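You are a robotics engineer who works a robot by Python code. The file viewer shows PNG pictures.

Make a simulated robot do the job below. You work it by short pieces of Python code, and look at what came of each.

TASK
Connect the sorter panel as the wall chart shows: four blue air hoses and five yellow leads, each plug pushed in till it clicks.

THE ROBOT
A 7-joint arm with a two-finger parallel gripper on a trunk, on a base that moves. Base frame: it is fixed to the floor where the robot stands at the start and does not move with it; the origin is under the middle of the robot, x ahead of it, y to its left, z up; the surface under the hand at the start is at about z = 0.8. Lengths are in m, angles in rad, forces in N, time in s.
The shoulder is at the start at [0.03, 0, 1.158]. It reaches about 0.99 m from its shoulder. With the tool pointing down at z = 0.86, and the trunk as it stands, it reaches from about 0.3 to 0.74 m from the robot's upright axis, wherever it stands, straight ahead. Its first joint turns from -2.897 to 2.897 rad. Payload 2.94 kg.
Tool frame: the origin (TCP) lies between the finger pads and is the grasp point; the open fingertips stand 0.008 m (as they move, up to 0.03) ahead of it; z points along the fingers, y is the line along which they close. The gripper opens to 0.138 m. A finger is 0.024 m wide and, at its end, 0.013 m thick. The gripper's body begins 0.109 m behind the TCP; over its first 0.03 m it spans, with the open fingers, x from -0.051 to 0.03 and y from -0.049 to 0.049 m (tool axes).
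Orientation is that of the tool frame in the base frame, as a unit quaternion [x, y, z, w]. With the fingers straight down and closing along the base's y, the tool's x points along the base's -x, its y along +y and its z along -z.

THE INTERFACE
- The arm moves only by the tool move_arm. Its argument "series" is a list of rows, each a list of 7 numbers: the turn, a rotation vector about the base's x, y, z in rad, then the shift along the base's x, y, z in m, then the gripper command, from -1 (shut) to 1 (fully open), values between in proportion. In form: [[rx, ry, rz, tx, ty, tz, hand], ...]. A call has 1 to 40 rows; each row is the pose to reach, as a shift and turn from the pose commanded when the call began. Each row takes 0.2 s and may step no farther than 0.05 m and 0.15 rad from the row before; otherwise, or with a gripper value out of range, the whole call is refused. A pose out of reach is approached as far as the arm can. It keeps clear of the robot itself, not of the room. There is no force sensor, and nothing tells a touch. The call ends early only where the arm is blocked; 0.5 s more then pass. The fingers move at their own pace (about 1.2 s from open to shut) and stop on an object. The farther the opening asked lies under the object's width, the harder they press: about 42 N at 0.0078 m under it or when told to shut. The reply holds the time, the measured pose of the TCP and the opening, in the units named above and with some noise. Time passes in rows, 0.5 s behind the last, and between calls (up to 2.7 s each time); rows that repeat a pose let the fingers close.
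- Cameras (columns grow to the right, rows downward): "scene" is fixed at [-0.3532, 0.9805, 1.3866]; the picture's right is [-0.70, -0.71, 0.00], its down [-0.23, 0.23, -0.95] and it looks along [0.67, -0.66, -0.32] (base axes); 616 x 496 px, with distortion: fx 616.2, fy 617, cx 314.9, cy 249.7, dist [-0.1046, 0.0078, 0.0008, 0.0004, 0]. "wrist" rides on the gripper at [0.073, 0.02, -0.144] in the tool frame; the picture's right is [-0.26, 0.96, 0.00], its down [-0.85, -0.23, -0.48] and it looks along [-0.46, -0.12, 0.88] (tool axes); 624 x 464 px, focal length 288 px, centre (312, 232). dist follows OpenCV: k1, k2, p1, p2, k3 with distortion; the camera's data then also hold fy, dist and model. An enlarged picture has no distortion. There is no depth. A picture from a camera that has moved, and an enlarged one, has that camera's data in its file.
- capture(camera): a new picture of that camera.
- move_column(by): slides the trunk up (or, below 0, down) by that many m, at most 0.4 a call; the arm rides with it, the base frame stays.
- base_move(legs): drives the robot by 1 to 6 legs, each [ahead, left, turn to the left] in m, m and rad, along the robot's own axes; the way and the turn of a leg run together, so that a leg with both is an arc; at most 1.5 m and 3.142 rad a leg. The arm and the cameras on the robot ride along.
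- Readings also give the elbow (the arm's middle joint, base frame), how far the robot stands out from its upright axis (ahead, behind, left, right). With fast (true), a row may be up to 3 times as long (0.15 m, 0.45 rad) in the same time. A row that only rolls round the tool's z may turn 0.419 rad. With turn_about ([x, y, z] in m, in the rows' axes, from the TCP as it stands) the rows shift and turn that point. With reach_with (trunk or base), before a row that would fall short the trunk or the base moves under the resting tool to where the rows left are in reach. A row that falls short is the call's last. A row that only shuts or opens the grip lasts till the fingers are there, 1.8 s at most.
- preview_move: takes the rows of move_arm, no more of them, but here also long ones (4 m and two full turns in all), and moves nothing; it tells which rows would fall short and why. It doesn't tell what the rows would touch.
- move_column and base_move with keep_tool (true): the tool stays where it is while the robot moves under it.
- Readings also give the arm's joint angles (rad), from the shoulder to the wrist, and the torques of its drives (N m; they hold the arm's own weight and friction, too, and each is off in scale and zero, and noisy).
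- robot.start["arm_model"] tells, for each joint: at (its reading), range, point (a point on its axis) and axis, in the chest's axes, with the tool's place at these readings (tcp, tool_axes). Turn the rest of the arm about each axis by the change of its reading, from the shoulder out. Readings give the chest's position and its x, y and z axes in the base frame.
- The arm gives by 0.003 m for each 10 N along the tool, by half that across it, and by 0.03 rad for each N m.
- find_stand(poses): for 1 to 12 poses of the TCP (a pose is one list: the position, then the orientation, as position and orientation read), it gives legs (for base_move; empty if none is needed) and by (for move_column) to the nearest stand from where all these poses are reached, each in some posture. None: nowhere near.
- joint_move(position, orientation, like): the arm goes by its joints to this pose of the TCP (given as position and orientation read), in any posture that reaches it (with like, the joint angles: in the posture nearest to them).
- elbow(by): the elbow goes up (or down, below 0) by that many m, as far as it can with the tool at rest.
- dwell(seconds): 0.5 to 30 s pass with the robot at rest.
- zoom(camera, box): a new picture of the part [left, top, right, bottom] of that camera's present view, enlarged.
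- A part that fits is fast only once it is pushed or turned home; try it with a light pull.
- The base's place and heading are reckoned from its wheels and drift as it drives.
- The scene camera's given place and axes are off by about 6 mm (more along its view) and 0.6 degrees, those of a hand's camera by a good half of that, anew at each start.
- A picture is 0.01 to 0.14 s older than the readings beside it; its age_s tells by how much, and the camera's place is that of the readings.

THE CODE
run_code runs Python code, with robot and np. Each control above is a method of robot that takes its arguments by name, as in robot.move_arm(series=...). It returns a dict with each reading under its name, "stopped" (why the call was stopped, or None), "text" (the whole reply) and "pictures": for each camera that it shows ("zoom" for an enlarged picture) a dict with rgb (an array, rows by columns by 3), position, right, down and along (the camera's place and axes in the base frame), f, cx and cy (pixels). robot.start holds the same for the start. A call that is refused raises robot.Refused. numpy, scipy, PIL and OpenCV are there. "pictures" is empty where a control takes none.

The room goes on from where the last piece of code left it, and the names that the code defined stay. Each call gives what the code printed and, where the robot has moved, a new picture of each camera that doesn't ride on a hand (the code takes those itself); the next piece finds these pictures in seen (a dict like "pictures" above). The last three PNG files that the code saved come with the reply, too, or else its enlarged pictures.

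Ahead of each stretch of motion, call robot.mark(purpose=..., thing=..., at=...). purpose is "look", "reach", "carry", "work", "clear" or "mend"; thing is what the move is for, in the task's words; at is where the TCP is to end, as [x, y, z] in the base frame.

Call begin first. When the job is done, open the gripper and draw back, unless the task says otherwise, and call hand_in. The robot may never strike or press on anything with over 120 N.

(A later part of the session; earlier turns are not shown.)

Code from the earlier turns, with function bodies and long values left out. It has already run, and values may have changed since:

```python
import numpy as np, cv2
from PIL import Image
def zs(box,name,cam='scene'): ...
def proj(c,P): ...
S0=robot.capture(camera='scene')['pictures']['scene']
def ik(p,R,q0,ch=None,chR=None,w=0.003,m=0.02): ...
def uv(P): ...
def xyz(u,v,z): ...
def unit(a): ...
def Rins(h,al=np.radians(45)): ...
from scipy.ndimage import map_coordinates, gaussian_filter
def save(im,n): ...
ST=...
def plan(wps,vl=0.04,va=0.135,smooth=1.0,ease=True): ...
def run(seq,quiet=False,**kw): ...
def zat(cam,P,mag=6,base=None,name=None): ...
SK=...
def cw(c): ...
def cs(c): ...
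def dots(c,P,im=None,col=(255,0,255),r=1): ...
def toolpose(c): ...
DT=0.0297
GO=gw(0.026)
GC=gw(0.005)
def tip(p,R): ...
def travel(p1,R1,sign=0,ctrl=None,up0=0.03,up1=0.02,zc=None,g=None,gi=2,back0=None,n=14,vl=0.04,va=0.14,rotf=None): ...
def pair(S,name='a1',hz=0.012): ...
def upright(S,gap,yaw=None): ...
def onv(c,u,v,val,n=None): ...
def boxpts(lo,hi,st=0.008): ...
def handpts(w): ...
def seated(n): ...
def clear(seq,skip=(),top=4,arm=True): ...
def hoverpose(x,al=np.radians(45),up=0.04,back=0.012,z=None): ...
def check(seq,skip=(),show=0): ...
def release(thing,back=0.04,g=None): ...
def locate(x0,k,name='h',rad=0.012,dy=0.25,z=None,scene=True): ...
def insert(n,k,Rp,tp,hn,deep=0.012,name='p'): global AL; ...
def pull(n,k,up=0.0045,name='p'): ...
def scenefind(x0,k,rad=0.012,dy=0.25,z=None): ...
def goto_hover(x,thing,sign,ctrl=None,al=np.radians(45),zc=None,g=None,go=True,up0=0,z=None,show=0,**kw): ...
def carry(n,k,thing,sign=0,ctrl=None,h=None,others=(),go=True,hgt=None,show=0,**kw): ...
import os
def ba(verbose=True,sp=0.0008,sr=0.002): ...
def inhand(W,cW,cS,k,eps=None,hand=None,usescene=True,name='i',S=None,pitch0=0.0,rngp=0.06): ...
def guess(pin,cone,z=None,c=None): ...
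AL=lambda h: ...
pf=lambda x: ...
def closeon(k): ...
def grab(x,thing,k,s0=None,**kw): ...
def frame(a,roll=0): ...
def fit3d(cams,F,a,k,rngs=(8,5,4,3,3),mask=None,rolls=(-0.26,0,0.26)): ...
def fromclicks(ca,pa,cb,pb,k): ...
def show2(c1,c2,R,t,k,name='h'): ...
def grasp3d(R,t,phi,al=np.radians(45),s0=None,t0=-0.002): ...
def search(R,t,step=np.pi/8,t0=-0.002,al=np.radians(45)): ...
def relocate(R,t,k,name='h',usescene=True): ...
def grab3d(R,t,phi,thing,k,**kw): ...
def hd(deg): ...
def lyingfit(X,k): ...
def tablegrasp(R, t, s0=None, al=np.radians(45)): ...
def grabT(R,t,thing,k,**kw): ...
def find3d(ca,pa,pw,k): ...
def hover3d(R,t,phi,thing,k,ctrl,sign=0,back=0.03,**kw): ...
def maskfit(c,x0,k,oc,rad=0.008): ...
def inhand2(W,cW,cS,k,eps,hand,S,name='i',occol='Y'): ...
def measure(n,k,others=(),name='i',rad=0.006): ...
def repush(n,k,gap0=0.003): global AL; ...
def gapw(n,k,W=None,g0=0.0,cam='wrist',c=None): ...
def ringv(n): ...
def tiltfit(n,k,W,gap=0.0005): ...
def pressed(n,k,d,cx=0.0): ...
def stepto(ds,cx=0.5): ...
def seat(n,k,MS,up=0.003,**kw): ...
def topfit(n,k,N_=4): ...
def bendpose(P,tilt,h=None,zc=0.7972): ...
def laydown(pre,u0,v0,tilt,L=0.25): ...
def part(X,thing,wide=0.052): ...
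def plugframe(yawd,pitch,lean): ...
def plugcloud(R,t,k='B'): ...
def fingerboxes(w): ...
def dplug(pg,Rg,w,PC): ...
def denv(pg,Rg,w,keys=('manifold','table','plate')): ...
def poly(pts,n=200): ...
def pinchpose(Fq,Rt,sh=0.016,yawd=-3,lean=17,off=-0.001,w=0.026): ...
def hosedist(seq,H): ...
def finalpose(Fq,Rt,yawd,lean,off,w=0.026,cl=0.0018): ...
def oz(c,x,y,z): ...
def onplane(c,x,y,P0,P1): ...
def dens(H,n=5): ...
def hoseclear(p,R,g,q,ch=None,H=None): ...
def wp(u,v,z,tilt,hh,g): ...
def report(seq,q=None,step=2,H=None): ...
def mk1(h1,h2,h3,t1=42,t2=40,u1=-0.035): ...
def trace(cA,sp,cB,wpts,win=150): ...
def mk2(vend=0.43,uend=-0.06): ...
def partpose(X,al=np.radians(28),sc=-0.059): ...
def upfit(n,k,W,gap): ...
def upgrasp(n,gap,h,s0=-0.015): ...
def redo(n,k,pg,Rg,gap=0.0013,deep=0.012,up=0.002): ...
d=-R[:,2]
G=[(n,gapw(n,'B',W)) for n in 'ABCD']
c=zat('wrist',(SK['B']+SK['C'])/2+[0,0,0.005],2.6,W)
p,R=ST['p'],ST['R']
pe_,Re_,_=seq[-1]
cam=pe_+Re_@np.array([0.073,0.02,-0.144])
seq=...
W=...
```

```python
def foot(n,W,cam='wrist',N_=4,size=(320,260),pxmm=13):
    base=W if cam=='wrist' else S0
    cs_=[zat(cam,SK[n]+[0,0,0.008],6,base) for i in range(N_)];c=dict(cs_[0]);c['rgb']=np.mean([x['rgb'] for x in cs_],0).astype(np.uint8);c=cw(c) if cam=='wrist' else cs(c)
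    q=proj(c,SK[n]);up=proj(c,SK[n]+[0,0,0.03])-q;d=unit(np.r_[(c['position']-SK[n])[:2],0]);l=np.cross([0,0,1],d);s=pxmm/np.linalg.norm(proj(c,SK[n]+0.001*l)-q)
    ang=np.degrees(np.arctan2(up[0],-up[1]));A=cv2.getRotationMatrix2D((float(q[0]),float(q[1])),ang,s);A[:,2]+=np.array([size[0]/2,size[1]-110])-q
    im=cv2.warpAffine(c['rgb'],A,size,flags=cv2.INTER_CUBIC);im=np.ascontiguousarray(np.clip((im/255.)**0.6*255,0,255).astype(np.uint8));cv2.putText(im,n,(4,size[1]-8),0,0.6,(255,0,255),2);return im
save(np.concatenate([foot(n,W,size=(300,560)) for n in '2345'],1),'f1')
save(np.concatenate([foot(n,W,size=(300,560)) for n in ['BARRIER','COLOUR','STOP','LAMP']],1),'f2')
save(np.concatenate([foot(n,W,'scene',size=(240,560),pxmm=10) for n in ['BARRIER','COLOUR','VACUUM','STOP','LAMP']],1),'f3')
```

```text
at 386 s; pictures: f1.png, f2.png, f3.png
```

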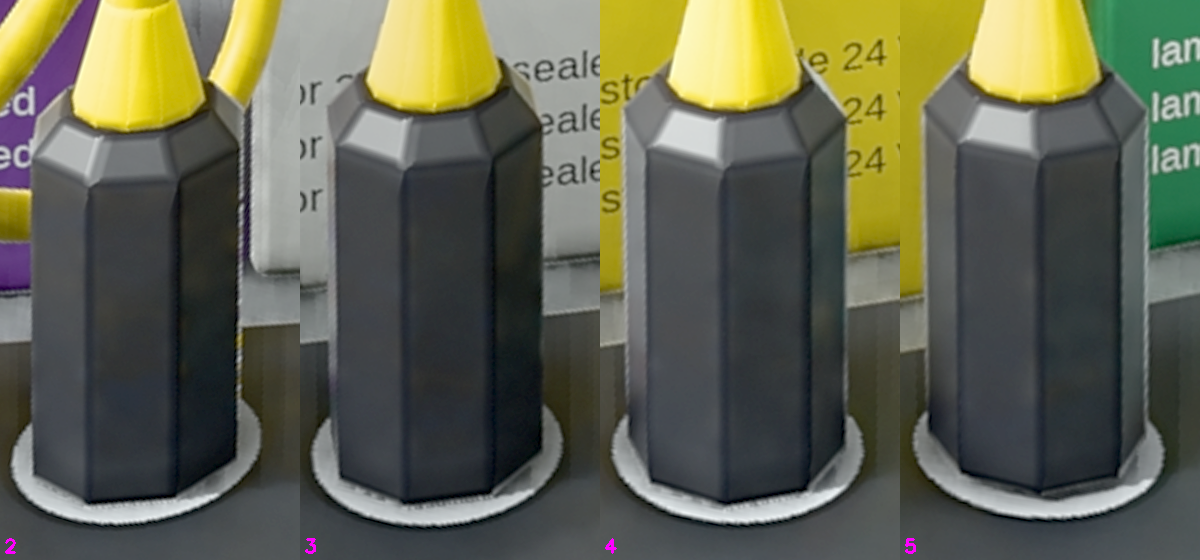

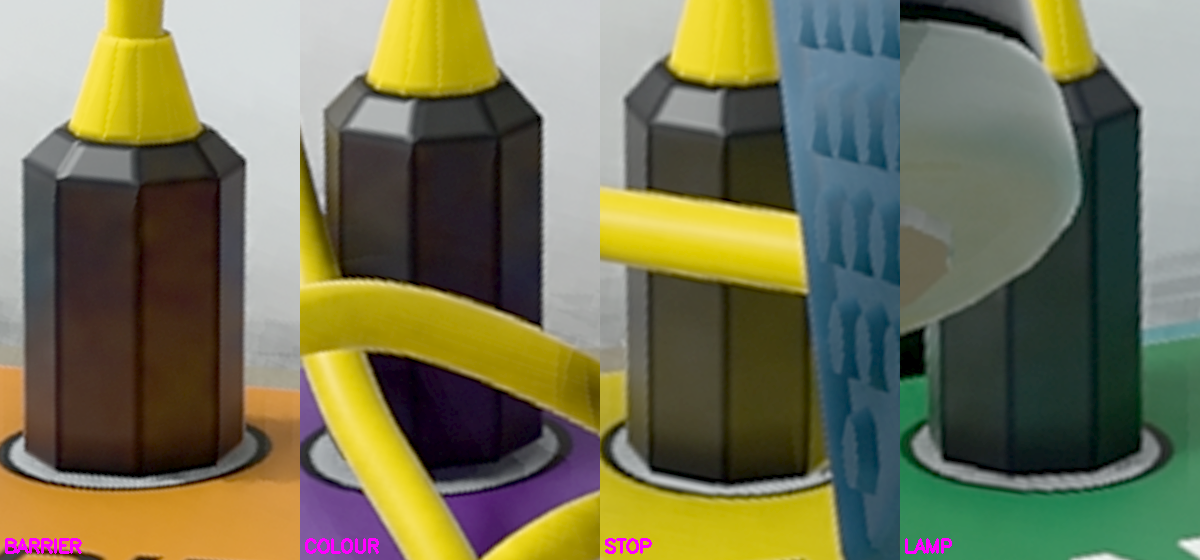

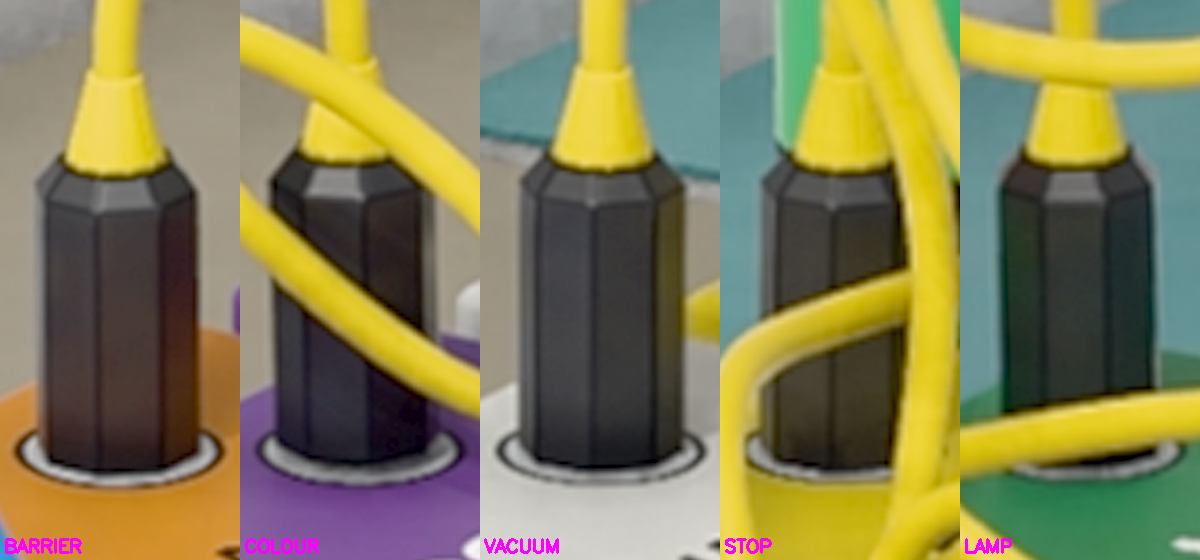

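```python
save(np.concatenate([foot(n,W,'scene',size=(240,560),pxmm=10) for n in ['OPEN','SHUT','EJECTOR','BLOW']],1),'f1')
save(np.concatenate([foot(n,W,'scene',size=(240,560),pxmm=10) for n in 'ABCD'],1),'f2')
save(np.concatenate([foot(n,W,'scene',size=(240,560),pxmm=10) for n in '12345'],1),'f3')
```

```text
at 386 s; pictures: f1.png, f2.png, f3.png
```

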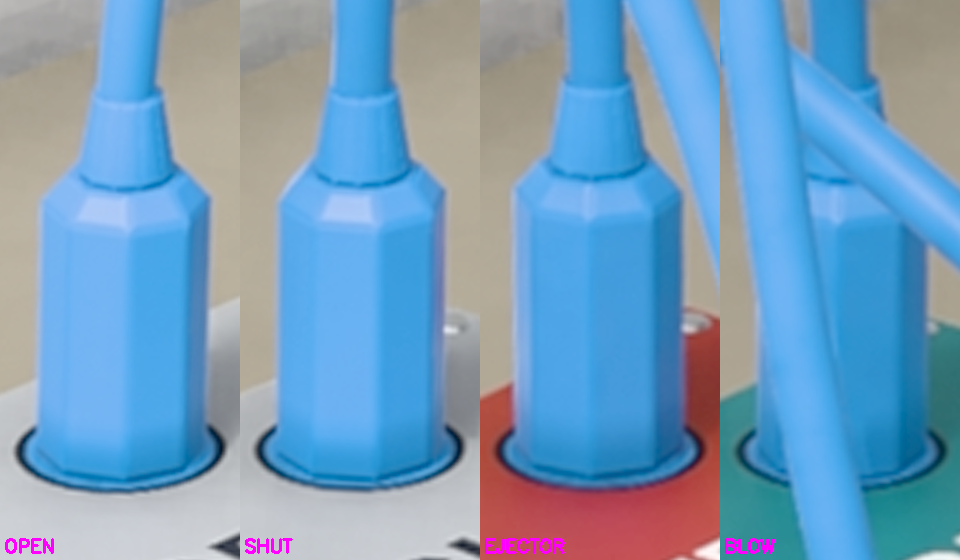

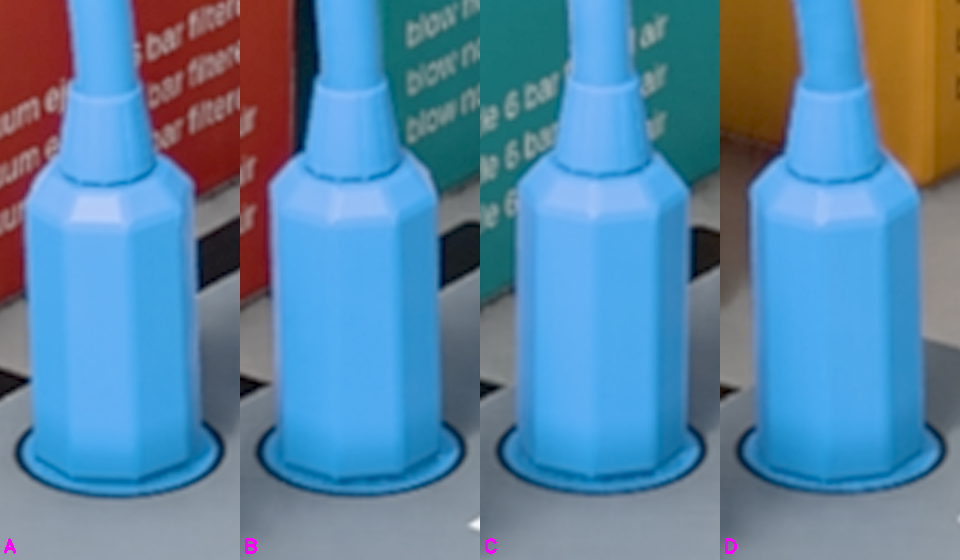

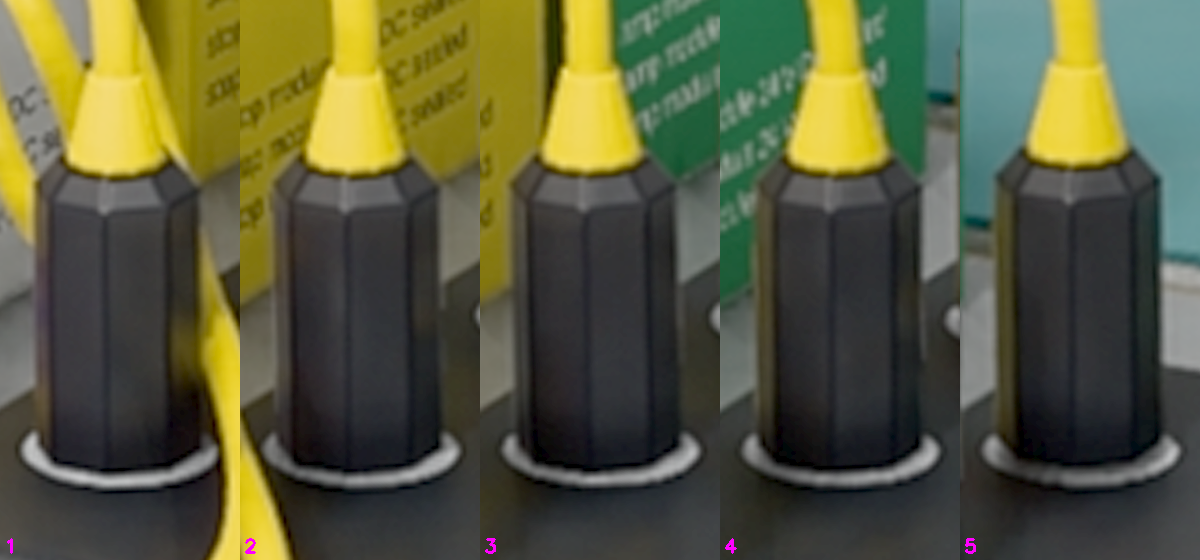

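```python
ZY=cs(zs([260,195,390,300],'zy','scene'));WY0=cw(zs([220,20,540,258],'zw0','wrist'))
pg,Rg=upgrasp('5',0.001,hd(-8));ph=pg-0.03*Rg[:,2]
seq=travel(ph,Rg,0,up0=0,up1=0,ctrl=[xyz(-0.315,0.505,0.93),tip(ph,Rg)-0.03*Rg[:,2]],vl=0.03)
clear([(pg,Rg,GO)],arm=False)
if check(seq):
    robot.mark(purpose='mend',thing='plug in socket 5, which stands proud',at=[float(v) for v in pg]);run(seq)
    W=robot.capture(camera='wrist')['pictures']['wrist'];p_,R_=toolpose(W);print('cam-derived err',uv(p_-ST['p'])*1e3)
    R5_,t5_=upfit('5','Y',W,0.001);WY1=cw(W)
    for f_ in('zy','zw0'): os.rename(f_+'.png',f_+'.keep')
    save(np.concatenate([W['rgb'],np.concatenate([foot(n,W,size=(280,464),pxmm=11) for n in '45'],1)],1),'w')
```

```text
clear: finger-plug4 2.1@0, finger-plug5 3.2@0, finger-black 9.1@0, finger-plate 40.7@0
7 rows; max ik err mm 0.00 max dq 0.07 end q [-0.3   1.38 -1.07  1.91 -0.77 -1.26  1.13]
clear: finger-plug4 9.7@6, finger-plug5 10.4@6, finger-black 30.4@6, finger-plug3 49.5@6
every row is in reach
t 387.7 pos [ 0.6122 -0.2079  0.8946] err mm [ 1.5116 -0.1172  1.1536] rot mrad [3.2473 0.7434 2.3896] w 0.0252 
 q [-0.297  1.365 -1.075  1.911 -0.777 -1.257  1.134] tq [0.32, -13.17, -8.45, -2.36, 0.92, -0.51, -0.05] chest [-0.0009 -0.0001  1.2044]
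cam-derived err [ 0.553  -0.8615  0.3846]
  roll -0.26 -> -0.05 res 0.59
  roll 0.00 -> -0.05 res 0.57
  roll 0.26 -> 0.05 res 0.49
F [-0.3503  0.5897  0.8362] axis [-0.0088  0.0069 -0.9999] roll 0.05022180986832953
flat heading deg 42.12427033769845 socket [-0.3497  0.5892  0.8352]
at 388 s; pictures: scene, h.png, w.png
```

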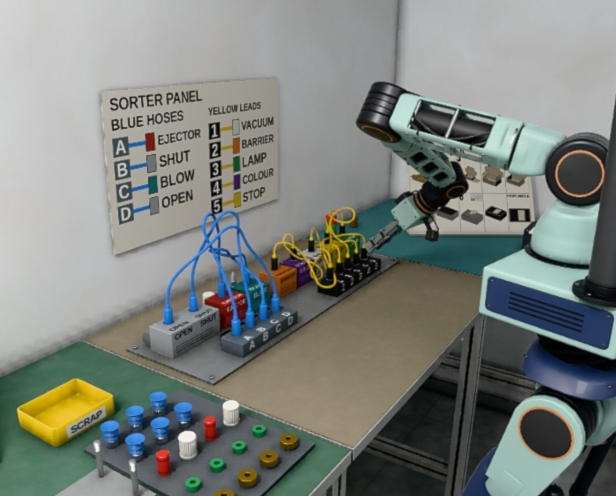

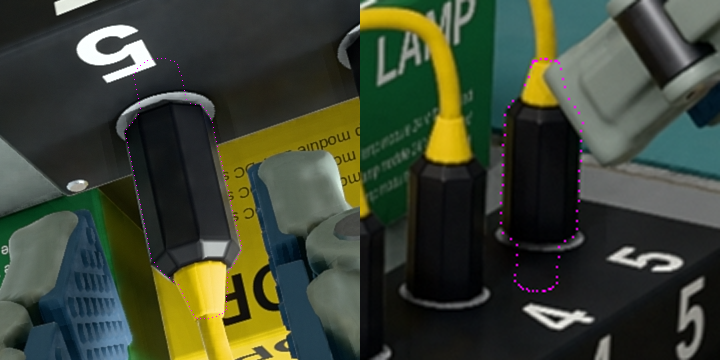

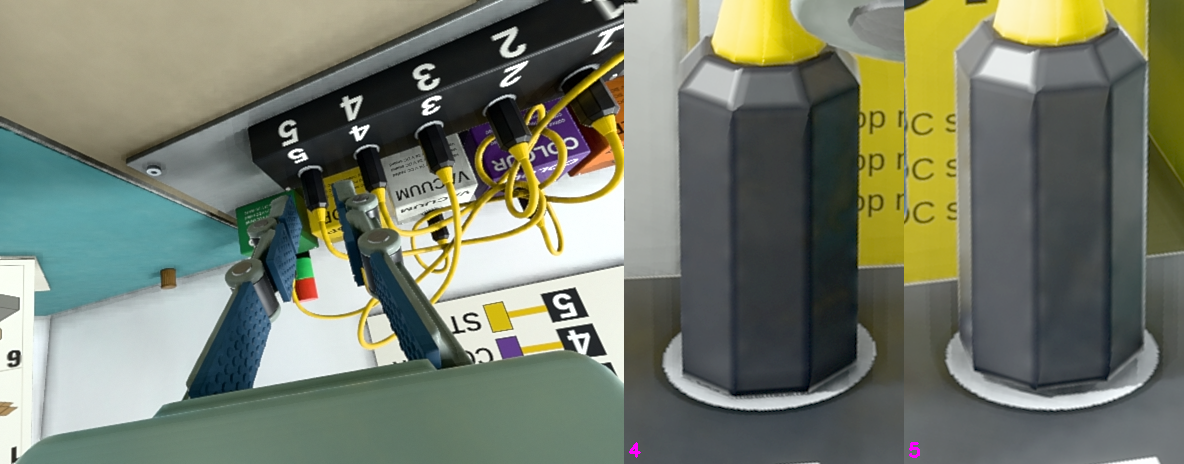

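```python
pg,Rg=upgrasp('5',0.001,hd(-4));pg=pg+xyz(-0.0011,0.0012,-0.0003);clear([(pg,Rg,GO)],arm=False)
redo('5','Y',pg,Rg,gap=0.0009,deep=0.013)
```

```text
clear: finger-plug5 2.7@0, finger-plug4 3.9@0, finger-black 8.8@0, finger-plate 40.4@0
cam-derived err [0.1694 0.5862 0.5685] [ 4.9781  0.136  -0.5425]
w 0.016 gap 1.400000000000001
cam-derived err [ 0.7356  0.3783 11.9421] [ -4.5501 -28.9258   4.4082]
push [ 1.7012 -2.0784 18.4668] gap 0.3000000000000005
cam-derived err [ 0.2915  0.0142 -1.5413] [-1.9846 -2.6275  3.5539]
pull [ 0.2039  2.1477 -2.2695] gap 0.6500000000000007
at 391 s; pictures: scene, p.png
```

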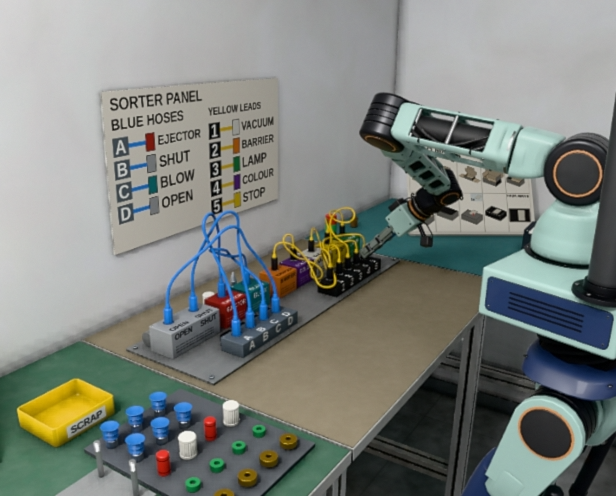

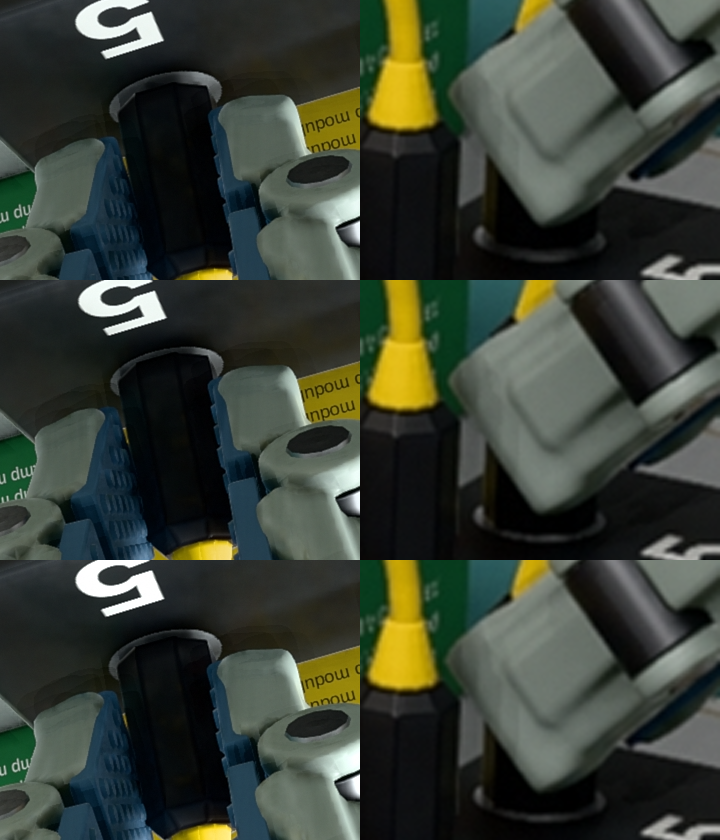

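```python
p,R=ST['p']+[0,0,-0.0018],ST['R'];d=-R[:,2]
seq=[(p,R,GC),(p,R,GO)]+[(p+f*d,R,GO) for f in(0.004,0.014,0.03,0.045)]
robot.mark(purpose='clear',thing='plug in socket 5',at=[float(v) for v in seq[-1][0]]);run(seq,quiet=True)
W=robot.capture(camera='wrist')['pictures']['wrist'];print([(n,round(float(gapw(n,'Y',W)[0]),2)) for n in '2345'])
save(np.concatenate([foot(n,W,size=(280,464),pxmm=11) for n in '345']+[foot(n,W,'scene',size=(200,464),pxmm=9) for n in '45'],1),'f1')
ZY=cs(zs([262,222,362,302],'zy','scene'));save(WY0['rgb'],'zw0')
```

```text
[('2', 0.5), ('3', 0.3), ('4', 0.65), ('5', 0.6)]
at 393 s; pictures: scene, f1.png, zy.png, zw0.png
```

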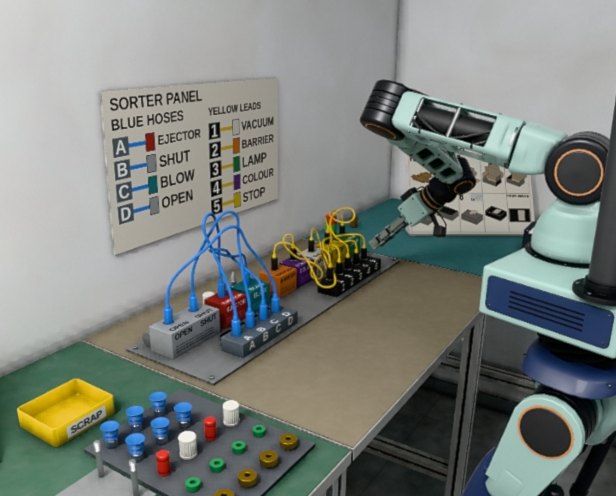

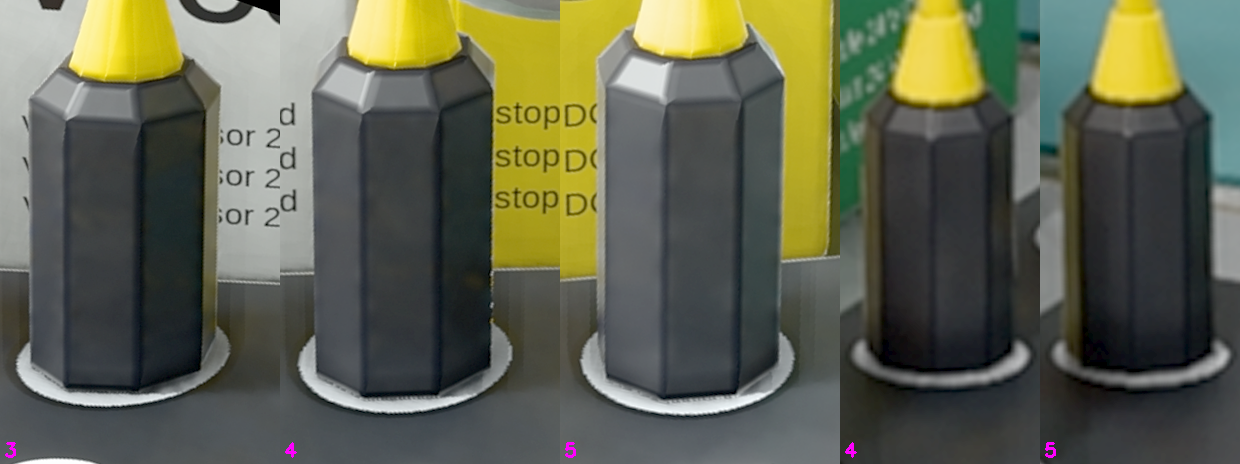

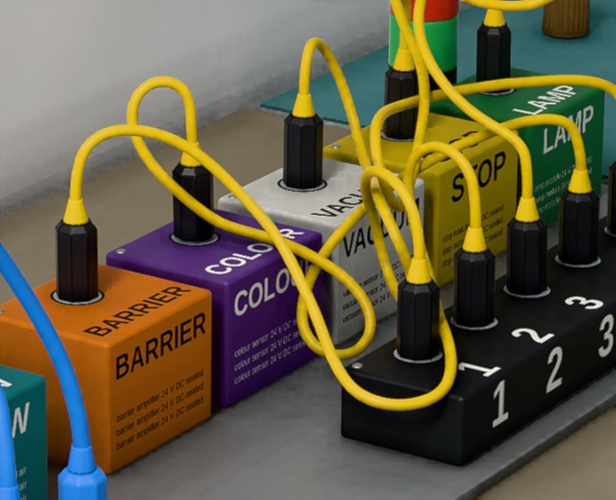

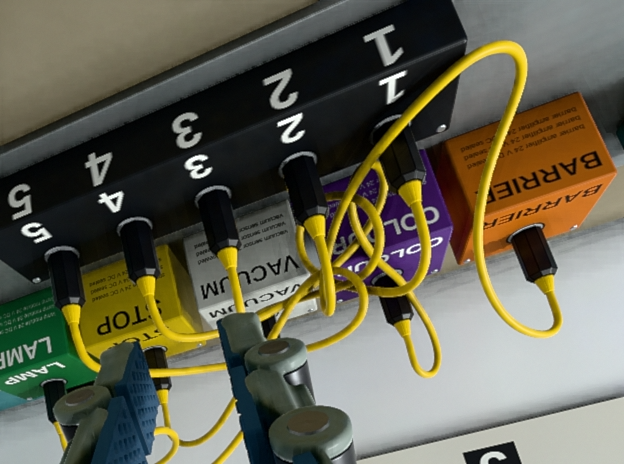

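```python
print('colour');LC=trace(ZY,[(192,140),(190,110),(180,88),(162,82),(140,95),(132,125),(145,165),(170,195),(200,213),(250,231),(300,250),(345,280)],WY0,[(402,322),(409,345),(417,367),(428,376),(438,362),(434,338),(420,308),(400,280),(378,256),(360,235),(340,205),(330,190)],170)
print('barrier');LB=trace(ZY,[(76,190),(85,155),(105,135),(135,130),(190,148),(250,205),(300,275),(330,345),(360,395)],WY0,[(551,292),(558,315),(553,331),(535,335),(510,322),(490,295),(480,250),(484,205),(500,145),(518,90),(520,60),(505,47),(480,54)],170)
print('vacuum');LV=trace(ZY,[(304,85),(306,55),(318,43),(335,70),(352,120),(365,170)],WY0,[(250,370),(245,395),(240,400),(255,365),(275,330),(300,298),(330,272)],300)
```

```text
colour
(192, 140) [406. 336.] [-0.178  0.7    0.902] 0.0001
(190, 110) [413. 355.] [-0.177  0.701  0.915] 0.0001
(180, 88) [433. 369.] [-0.169  0.7    0.927] 0.0000
(162, 82) [433. 369.] [-0.168  0.708  0.927] 0.0015
(140, 95) [435. 366.] [-0.165  0.717  0.922] 0.0000
(132, 125) [436. 348.] [-0.16   0.718  0.91 ] 0.0000
(145, 165) [427. 323.] [-0.162  0.712  0.894] 0.0000
(170, 195) [416. 303.] [-0.165  0.703  0.882] 0.0001
(200, 213) [406. 288.] [-0.17   0.691  0.875] 0.0000
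(250, 231) [391. 271.] [-0.178  0.672  0.869] 0.0000
(300, 250) [374. 251.] [-0.187  0.654  0.862] 0.0000
(345, 280) [352. 223.] [-0.195  0.637  0.85 ] 0.0001
barrier
(76, 190) [553. 298.] [-0.095  0.699  0.905] 0.0001
(85, 155) [557. 319.] [-0.099  0.697  0.918] 0.0000
(105, 135) [551. 331.] [-0.105  0.692  0.926] 0.0000
(135, 130) [545. 333.] [-0.112  0.682  0.928] 0.0000
(190, 148) [508. 319.] [-0.13   0.669  0.918] 0.0001
(250, 205) [485. 272.] [-0.139  0.647  0.896] 0.0001
(300, 275) [484. 208.] [-0.137  0.622  0.873] 0.0000
(330, 345) [503. 136.] [-0.126  0.601  0.852] 0.0001
(360, 395) [519.  76.] [-0.119  0.583  0.838] 0.0000
vacuum
(304, 85) [248. 379.] [-0.282  0.712  0.897] 0.0000
(306, 55) [242. 398.] [-0.29   0.716  0.907] 0.0000
(318, 43) [240. 400.] [-0.291  0.711  0.912] 0.0017
(335, 70) [246. 387.] [-0.283  0.697  0.906] 0.0000
(352, 120) [263. 351.] [-0.264  0.677  0.892] 0.0000
(365, 170) [290. 311.] [-0.241  0.656  0.88 ] 0.0000
at 393 s; pictures: none, as the robot has not moved
```

```python
ZY2=cs(zs([290,195,380,275],'zy','scene'));WY2=cw(zs([260,150,520,380],'zw','wrist'));save(W['rgb'],'w')
```

```text
at 393 s; pictures: zy.png, zw.png, w.png
```

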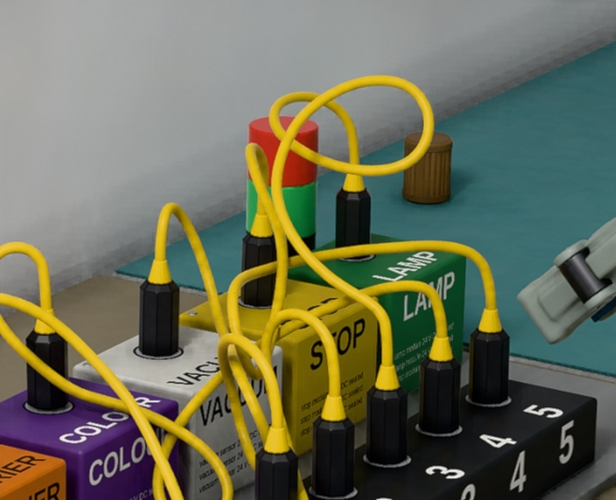

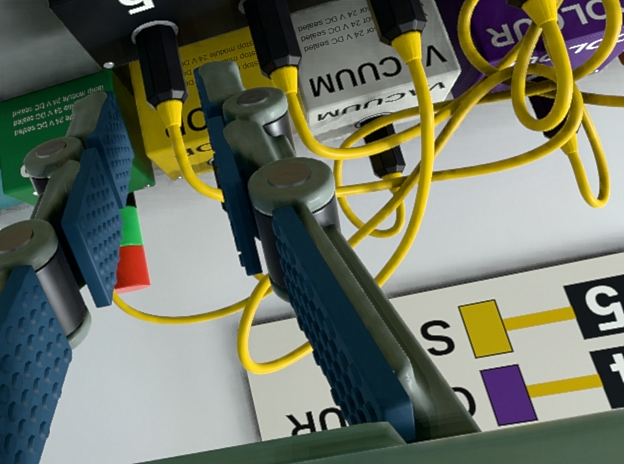

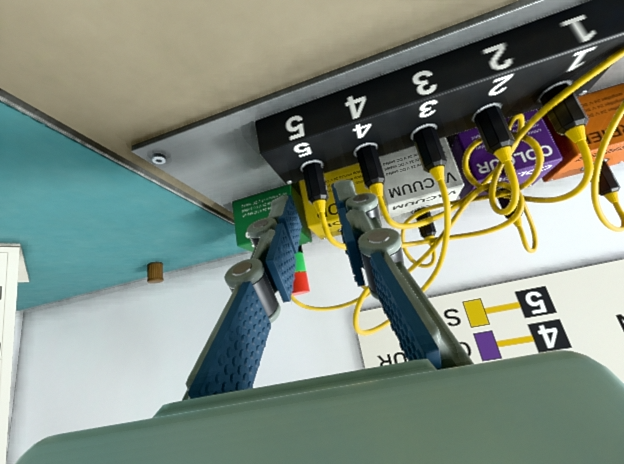

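```python
L3=trace(ZY2,[(386,350),(370,305),(330,275),(290,225),(278,170),(300,115),(345,85),(395,82),(425,105),(425,145),(385,170),(330,165)],WY2,[(412,50),(425,100),(428,170),(415,230),(380,282),(345,320),(305,350),(275,365),(250,360),(243,335),(255,300),(268,283),(250,298),(200,315)],200)
YL=np.concatenate([dens(LC[2:]),dens(LB),dens(LV),dens(L3),dens([xyz(-0.174,0.59,0.88),xyz(-0.19,0.61,0.915),xyz(-0.218,0.59,0.92)])])
def steepgrasp(n,h,al,zt):
    R=Rins(h,np.radians(al));T=np.r_[SK[n][:2],zt];return T-DT*R[:,2],R
print(uv(SK['COLOUR']))
for hh in (26,):
  for al in (65,70):
    pg,Rg=steepgrasp('COLOUR',hd(hh),al,SK['COLOUR'][2]+0.0215)
    for b in (0,0.015,0.03,0.05):
        a_=pg-b*Rg[:,2];F_,B_=handpts(0.026);D=np.linalg.norm((F_@Rg.T+a_)[:,None]-YL[None],axis=2);D2=np.linalg.norm((B_@Rg.T+a_)[:,None]-YL[None],axis=2)
        print(hh,al,b,'finger %.1f'%(D.min()*1e3),uv(YL[D.min(0).argmin()]).round(3),'body %.1f'%(D2.min()*1e3))
    print(ik(pg,Rg,ST['q']))
```

```text
(386, 350) [419.  78.] [-0.26   0.591  0.882] 0.0001
(370, 305) [426. 132.] [-0.262  0.599  0.899] 0.0001
(330, 275) [428. 169.] [-0.261  0.618  0.909] 0.0000
(290, 225) [417. 222.] [-0.267  0.64   0.925] 0.0000
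(278, 170) [386. 274.] [-0.283  0.656  0.942] 0.0000
(300, 115) [339. 325.] [-0.307  0.66   0.959] 0.0001
(345, 85) [290. 357.] [-0.33   0.652  0.968] 0.0001
(395, 82) [274. 365.] [-0.337  0.632  0.969] 0.0013
(425, 105) [247. 350.] [-0.344  0.621  0.961] 0.0001
(425, 145) [230. 305.] [-0.347  0.622  0.943] 0.0000
(385, 170) [230. 305.] [-0.347  0.64   0.935] 0.0066
(330, 165) [230. 305.] [-0.351  0.669  0.933] 0.0076
[-0.179   0.6997  0.8604]
26 65 0 finger 3.1 [-0.164  0.705  0.885] body 58.0
26 65 0.015 finger 9.4 [-0.169  0.7    0.927] body 69.2
26 65 0.03 finger 12.1 [-0.169  0.7    0.927] body 80.5
26 65 0.05 finger 16.5 [-0.169  0.7    0.927] body 96.3
(array([-0.4695,  1.4755, -1.2974,  1.3178, -1.2859, -1.3264,  1.5292]), np.float64(6.560617069358247e-05))
26 70 0 finger 2.6 [-0.164  0.705  0.885] body 64.9
26 70 0.015 finger 6.9 [-0.169  0.7    0.927] body 75.8
26 70 0.03 finger 8.8 [-0.169  0.7    0.927] body 86.9
26 70 0.05 finger 12.9 [-0.169  0.7    0.927] body 102.8
(array([-0.4683,  1.5071, -1.3577,  1.2328, -1.349 , -1.3558,  1.638 ]), np.float64(8.029454931710022e-05))
at 393 s; pictures: none, as the robot has not moved
```

```python
pg,Rg=steepgrasp('COLOUR',hd(26),65,SK['COLOUR'][2]+0.021);pg=pg-0.002*hd(26);ph=pg-0.028*Rg[:,2]
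d=-ST['R'][:,2]
seq=travel(ph,Rg,0,back0=0.012*d,up1=0,ctrl=[xyz(-0.32,0.51,0.96),xyz(-0.235,0.57,1.01),tip(ph,Rg)-0.07*Rg[:,2]],vl=0.03)
YL2=np.concatenate([YL,dens([xyz(-0.35,0.59,0.88),xyz(-0.345,0.60,0.905),xyz(-0.30,0.62,0.91),xyz(-0.23,0.63,0.905)]),dens([xyz(-0.306,0.59,0.88),xyz(-0.295,0.60,0.9),xyz(-0.25,0.62,0.9)])])
hd_=hosedist(seq,YL2);print(hd_)
if check(seq) and hd_.min()>9:
    robot.mark(purpose='mend',thing='plug in socket COLOUR, which stands proud',at=[float(v) for v in pg]);run(seq)
    W=robot.capture(camera='wrist')['pictures']['wrist'];p_,R_=toolpose(W);print('cam-derived err',uv(p_-ST['p'])*1e3)
    RC_,tC_=upfit('COLOUR','Y',W,0.001);save(W['rgb'],'w')
```

```text
[38. 52. 62. 66. 65. 54. 46. 43. 39. 38. 25. 15. 14.]
13 rows; max ik err mm 0.01 max dq 0.11 end q [-0.47  1.39 -1.27  1.37 -1.36 -1.32  1.49]
clear: finger-plugCOLOUR 11.2@12, finger-plug4 33.1@0, finger-plugVACUUM 34.7@12, finger-plug5 35.3@0
every row is in reach
t 396.2 pos [ 0.7022 -0.0294  0.9345] err mm [ 0.4116 -0.699   0.7754] rot mrad [ 1.7288  2.6075 -2.051 ] w 0.0255 
 q [-0.466  1.389 -1.265  1.374 -1.365 -1.325  1.494] tq [0.34, -16.0, -8.46, -3.05, 0.64, 0.04, -0.04] chest [0.0015 0.0009 1.2072]
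cam-derived err [ 1.188  -1.3209  0.4179]
  roll -0.26 -> -0.33 res 0.66
  roll 0.00 -> 0.33 res 0.50
  roll 0.26 -> 0.32 res 0.46
F [-0.1786  0.6999  0.862 ] axis [-0.0302 -0.0042 -0.9995] roll 0.3222488725172299
flat heading deg 26.541339585220214 socket [-0.179   0.6997  0.8604]
at 396 s; pictures: scene, h.png, w.png
```

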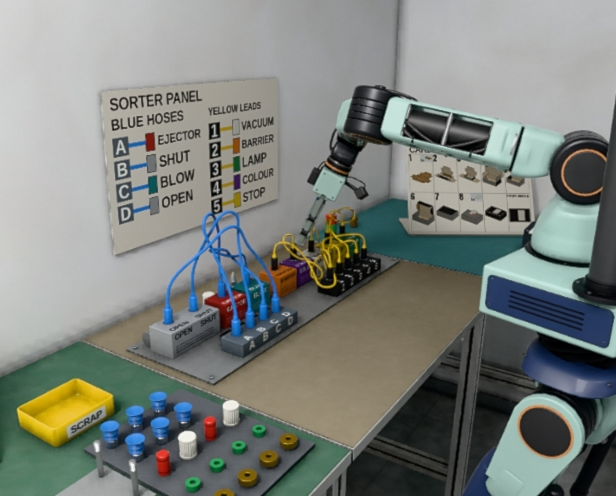

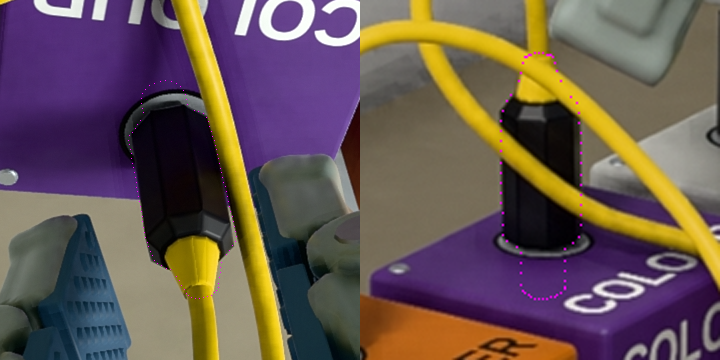

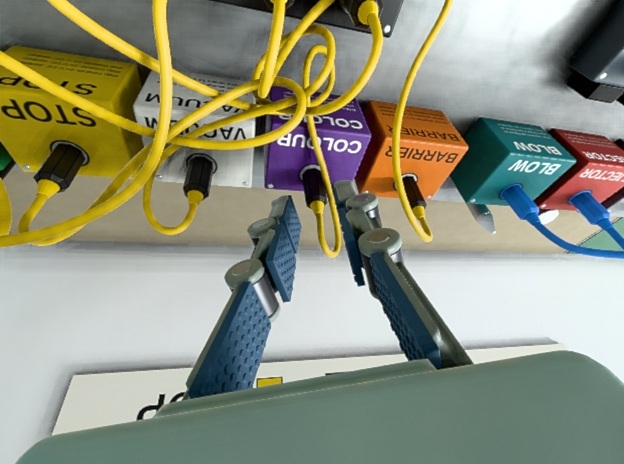

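```python
from scipy.ndimage import distance_transform_edt as edt
c1=cw(zat('wrist',SK['COLOUR']+[0,0,0.025],4,W));c2=cs(zat('scene',SK['COLOUR']+[0,0,0.025],6,S0))
def ymap(c):
    im=c['rgb'].astype(float);m=(im[...,0]>110)&(im[...,1]>0.72*im[...,0])&(im[...,2]<0.42*im[...,1]);return edt(m)-edt(~m)
Y1,Y2=ymap(c1),ymap(c2);LCn=[]
for P in dens(LC[5:10],3):
    g=np.stack(np.meshgrid(*[np.arange(-0.003,0.0031,0.0004)]*3),-1).reshape(-1,3)+P;q1=proj(c1,g);q2=proj(c2,g)
    s1=map_coordinates(Y1,[q1[:,1],q1[:,0]],order=1,mode='nearest')/7;s2=map_coordinates(Y2,[q2[:,1],q2[:,0]],order=1,mode='nearest')/2.6
    sc=s1+s2-150*np.linalg.norm(g-P,axis=1);LCn.append(g[sc.argmax()])
LCn=np.array(LCn);hh_=hd(26);l_=np.cross([0,0,1],hh_)
for P in LCn: D=P-SK['COLOUR'];print('along %.1f lat %.1f up %.1f'%(D@hh_*1e3,D@l_*1e3,D[2]*1e3),' beyond tip %.1f  x %.1f'%((Rg.T@(P-pg))[2]*1e3-DT*1e3,(Rg.T@(P-pg))[0]*1e3))
save(np.concatenate([dots(c1,LCn)[:,100:524],dots(c2,LCn)[18:482,100:516]],1),'h')
```

```text
along 24.3 lat 9.0 up 48.4  beyond tip -13.7  x -35.4
along 21.2 lat 10.0 up 42.6  beyond tip -9.7  x -30.2
along 16.8 lat 10.5 up 35.2  beyond tip -4.9  x -23.1
along 16.8 lat 10.5 up 35.2  beyond tip -4.9  x -23.1
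along 11.4 lat 11.2 up 28.9  beyond tip -1.5  x -15.4
along 5.3 lat 11.7 up 23.7  beyond tip 0.7  x -7.8
along 5.3 lat 11.7 up 23.7  beyond tip 0.7  x -7.8
along 1.2 lat 11.8 up 20.2  beyond tip 2.1  x -2.5
along -4.4 lat 11.6 up 15.8  beyond tip 3.7  x 4.4
along -4.4 lat 11.6 up 15.8  beyond tip 3.7  x 4.4
along -10.7 lat 11.5 up 12.0  beyond tip 4.5  x 11.7
along -24.7 lat 10.2 up 6.9  beyond tip 3.2  x 26.6
at 396 s; pictures: h.png
```

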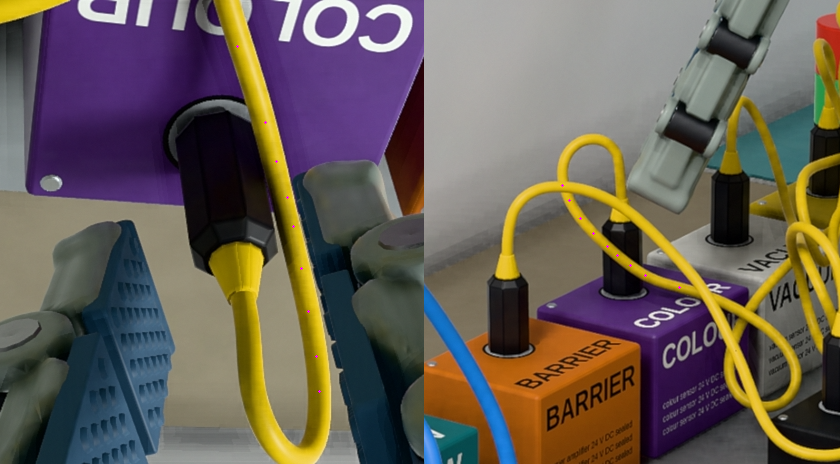

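```python
pg2=pg-0.0038*hd(26)+[0,0,-0.0002]+xyz(-0.0005,0.001,0)
print(np.array([(Rg.T@(P-pg2))[[0,2]]-[0,DT] for P in LCn]).round(4).T*1e3)
redo('COLOUR','Y',pg2,Rg,gap=0.0009,deep=0.0095,up=0.0013)
```

```text
[[-38.3 -33.1 -26.  -26.  -18.3 -10.7 -10.7  -5.4   1.5   1.5   8.8  23.7]
 [-12.5  -8.6  -3.8  -3.8  -0.3   1.8   1.8   3.2   4.8   4.8   5.7   4.3]]
cam-derived err [ 1.3894 -1.3635 -1.2107] [ 4.683   2.4069 -1.8779]
w 0.0164 gap 1.700000000000001
cam-derived err [1.0907 0.1748 9.3565] [10.4511 -9.1156  0.8107]
push [ 1.2902 -1.2635 12.1296] gap 0.7500000000000006
cam-derived err [ 1.6124 -0.148  -1.3722] [0.2569 6.6671 0.2843]
pull [-0.2111 -0.0607 -7.3903] gap 0.8500000000000009
at 400 s; pictures: scene, p.png
```

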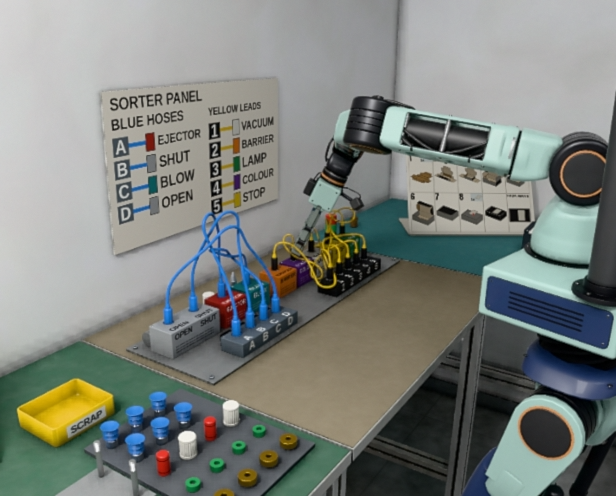

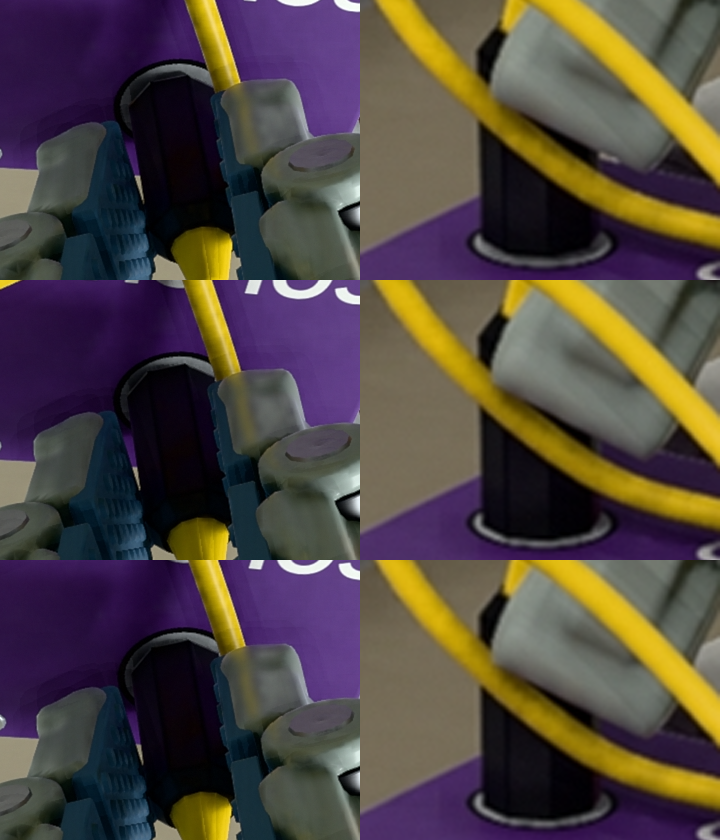

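```python
p,R=ST['p']+[0,0,-0.0013],ST['R'];d=-R[:,2]
seq=[(p,R,GC),(p,R,GO)]+[(p+f*d,R,GO) for f in(0.004,0.014,0.03,0.045)]
robot.mark(purpose='clear',thing='plug in socket COLOUR',at=[float(v) for v in seq[-1][0]]);run(seq,quiet=True)
W=robot.capture(camera='wrist')['pictures']['wrist'];print([(n,round(float(gapw(n,'Y',W)[0]),2)) for n in ['BARRIER','COLOUR','VACUUM','STOP']])
save(np.concatenate([foot(n,W,size=(280,464),pxmm=11) for n in ['BARRIER','COLOUR','VACUUM','STOP']],1),'f1')
save(np.concatenate([foot(n,W,'scene',size=(240,560),pxmm=10) for n in ['BARRIER','COLOUR','VACUUM','STOP','LAMP']],1),'f2')
save(np.concatenate([foot(n,W,'scene',size=(240,560),pxmm=10) for n in '12345'],1),'f3')
```

```text
[('BARRIER', 0.65), ('COLOUR', 1.35), ('VACUUM', 0.65), ('STOP', 0.2)]
at 403 s; pictures: scene, f1.png, f2.png, f3.png
```

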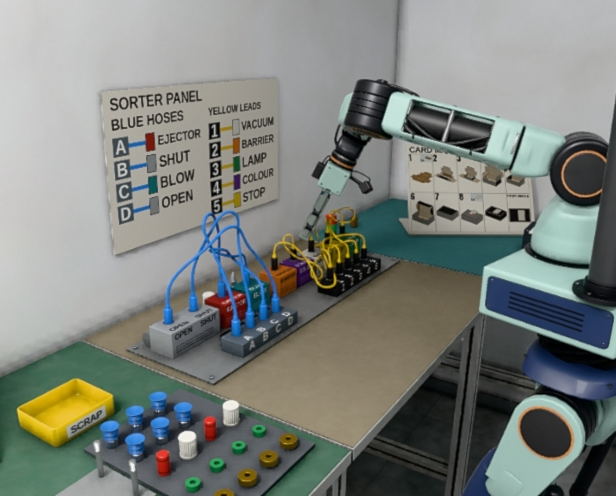

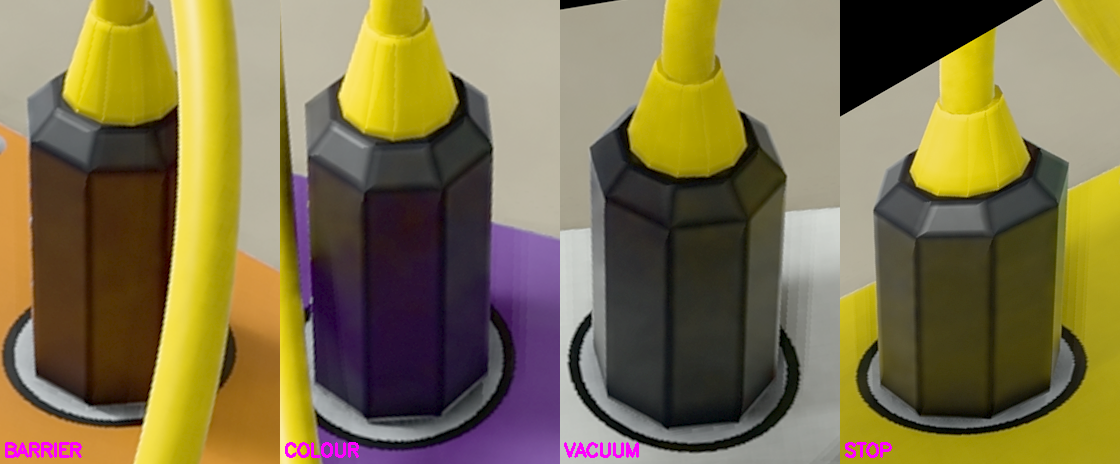

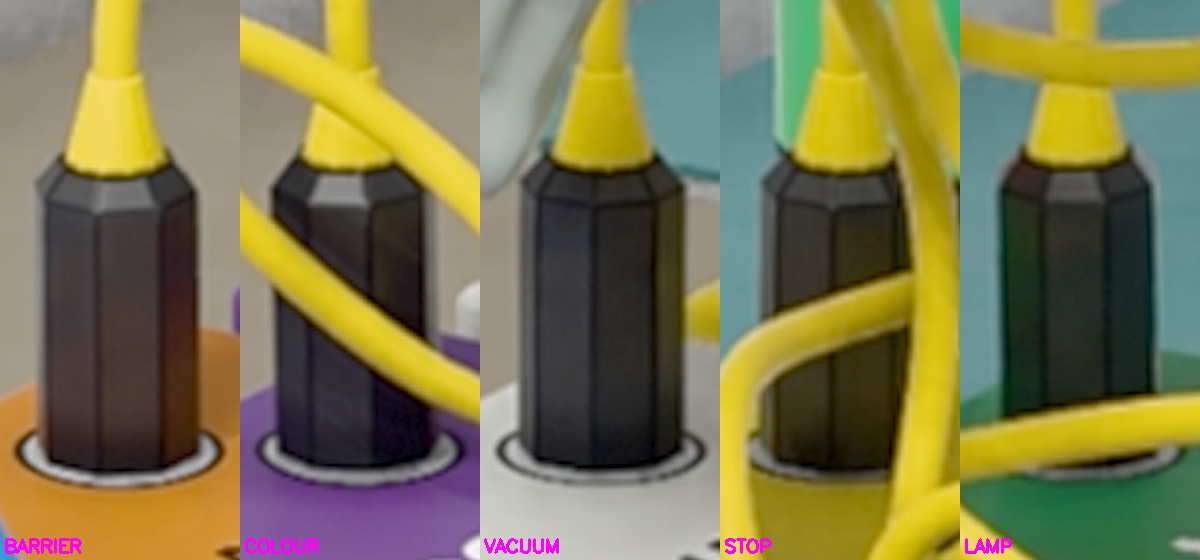

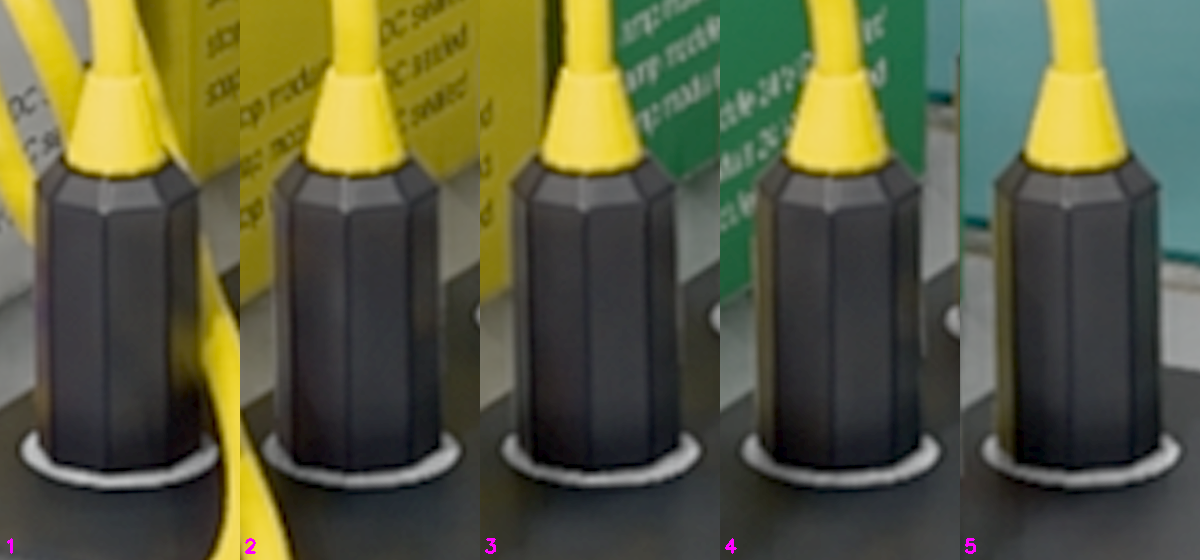

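```python
Pp=np.array(Image.open('p.png')).astype(float)
acc=[]
for i in range(4):
    pair(SK['COLOUR'],'tmp');acc.append(np.array(Image.open('tmp.png')).astype(float)[20:300])
os.remove('tmp.png');now=np.mean(acc,0)
ims=[Pp[0:280],Pp[280:560],Pp[560:840],now]
T=[]
for im,nm in zip(ims,['before','pushed','pulled','now']):
    a=im[200:280,460:625];T.append(cv2.resize(np.clip((a/255)**0.6*255,0,255).astype(np.uint8),None,fx=3,fy=3,interpolation=cv2.INTER_CUBIC))
    out=[]
    for x0,x1 in[(492,510),(515,540),(545,570),(575,592)]:
        g=im[225:279,x0:x1,1].mean(1);g=gaussian_filter(g,0.7);i=int(g.argmax());hi=g[i];lo=g[:i].min()
        up=np.interp((hi+lo)/2,g[i-10:i+1].clip(lo),np.arange(i-10,i+1));lo2=g[i:].min();j=i+int(g[i:].argmin());dn=np.interp(-(hi+lo2)/2,-g[i:j+1],np.arange(i,j+1));out.append((round(up,1),round(dn,1)))
    print(nm,out)
save(np.concatenate([np.concatenate(T[:2],1),np.concatenate(T[2:],1)],0),'cmp')
```

```text
cam-derived err [ 1.9508 -1.7007 -0.0176] [ 0.9419 -4.0841 -0.3438]
cam-derived err [ 1.9508 -1.7007 -0.0176] [ 0.9419 -4.0841 -0.3438]
cam-derived err [ 1.9508 -1.7007 -0.0176] [ 0.9419 -4.0841 -0.3438]
cam-derived err [ 1.9508 -1.7007 -0.0176] [ 0.9419 -4.0841 -0.3438]
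before [(np.float64(25.8), np.float64(35.9)), (np.float64(32.0), np.float64(40.4)), (np.float64(32.7), np.float64(40.6)), (np.float64(27.8), np.float64(36.7))]
pushed [(np.float64(28.5), np.float64(36.5)), (np.float64(34.2), np.float64(40.8)), (np.float64(34.0), np.float64(40.9)), (np.float64(28.8), np.float64(36.5))]
pulled [(np.float64(28.6), np.float64(36.5)), (np.float64(33.7), np.float64(40.7)), (np.float64(34.0), np.float64(40.9)), (np.float64(28.5), np.float64(36.5))]
now [(np.float64(27.6), np.float64(36.2)), (np.float64(32.9), np.float64(40.4)), (np.float64(32.8), np.float64(40.4)), (np.float64(27.3), np.float64(36.5))]
at 403 s; pictures: cmp.png
```

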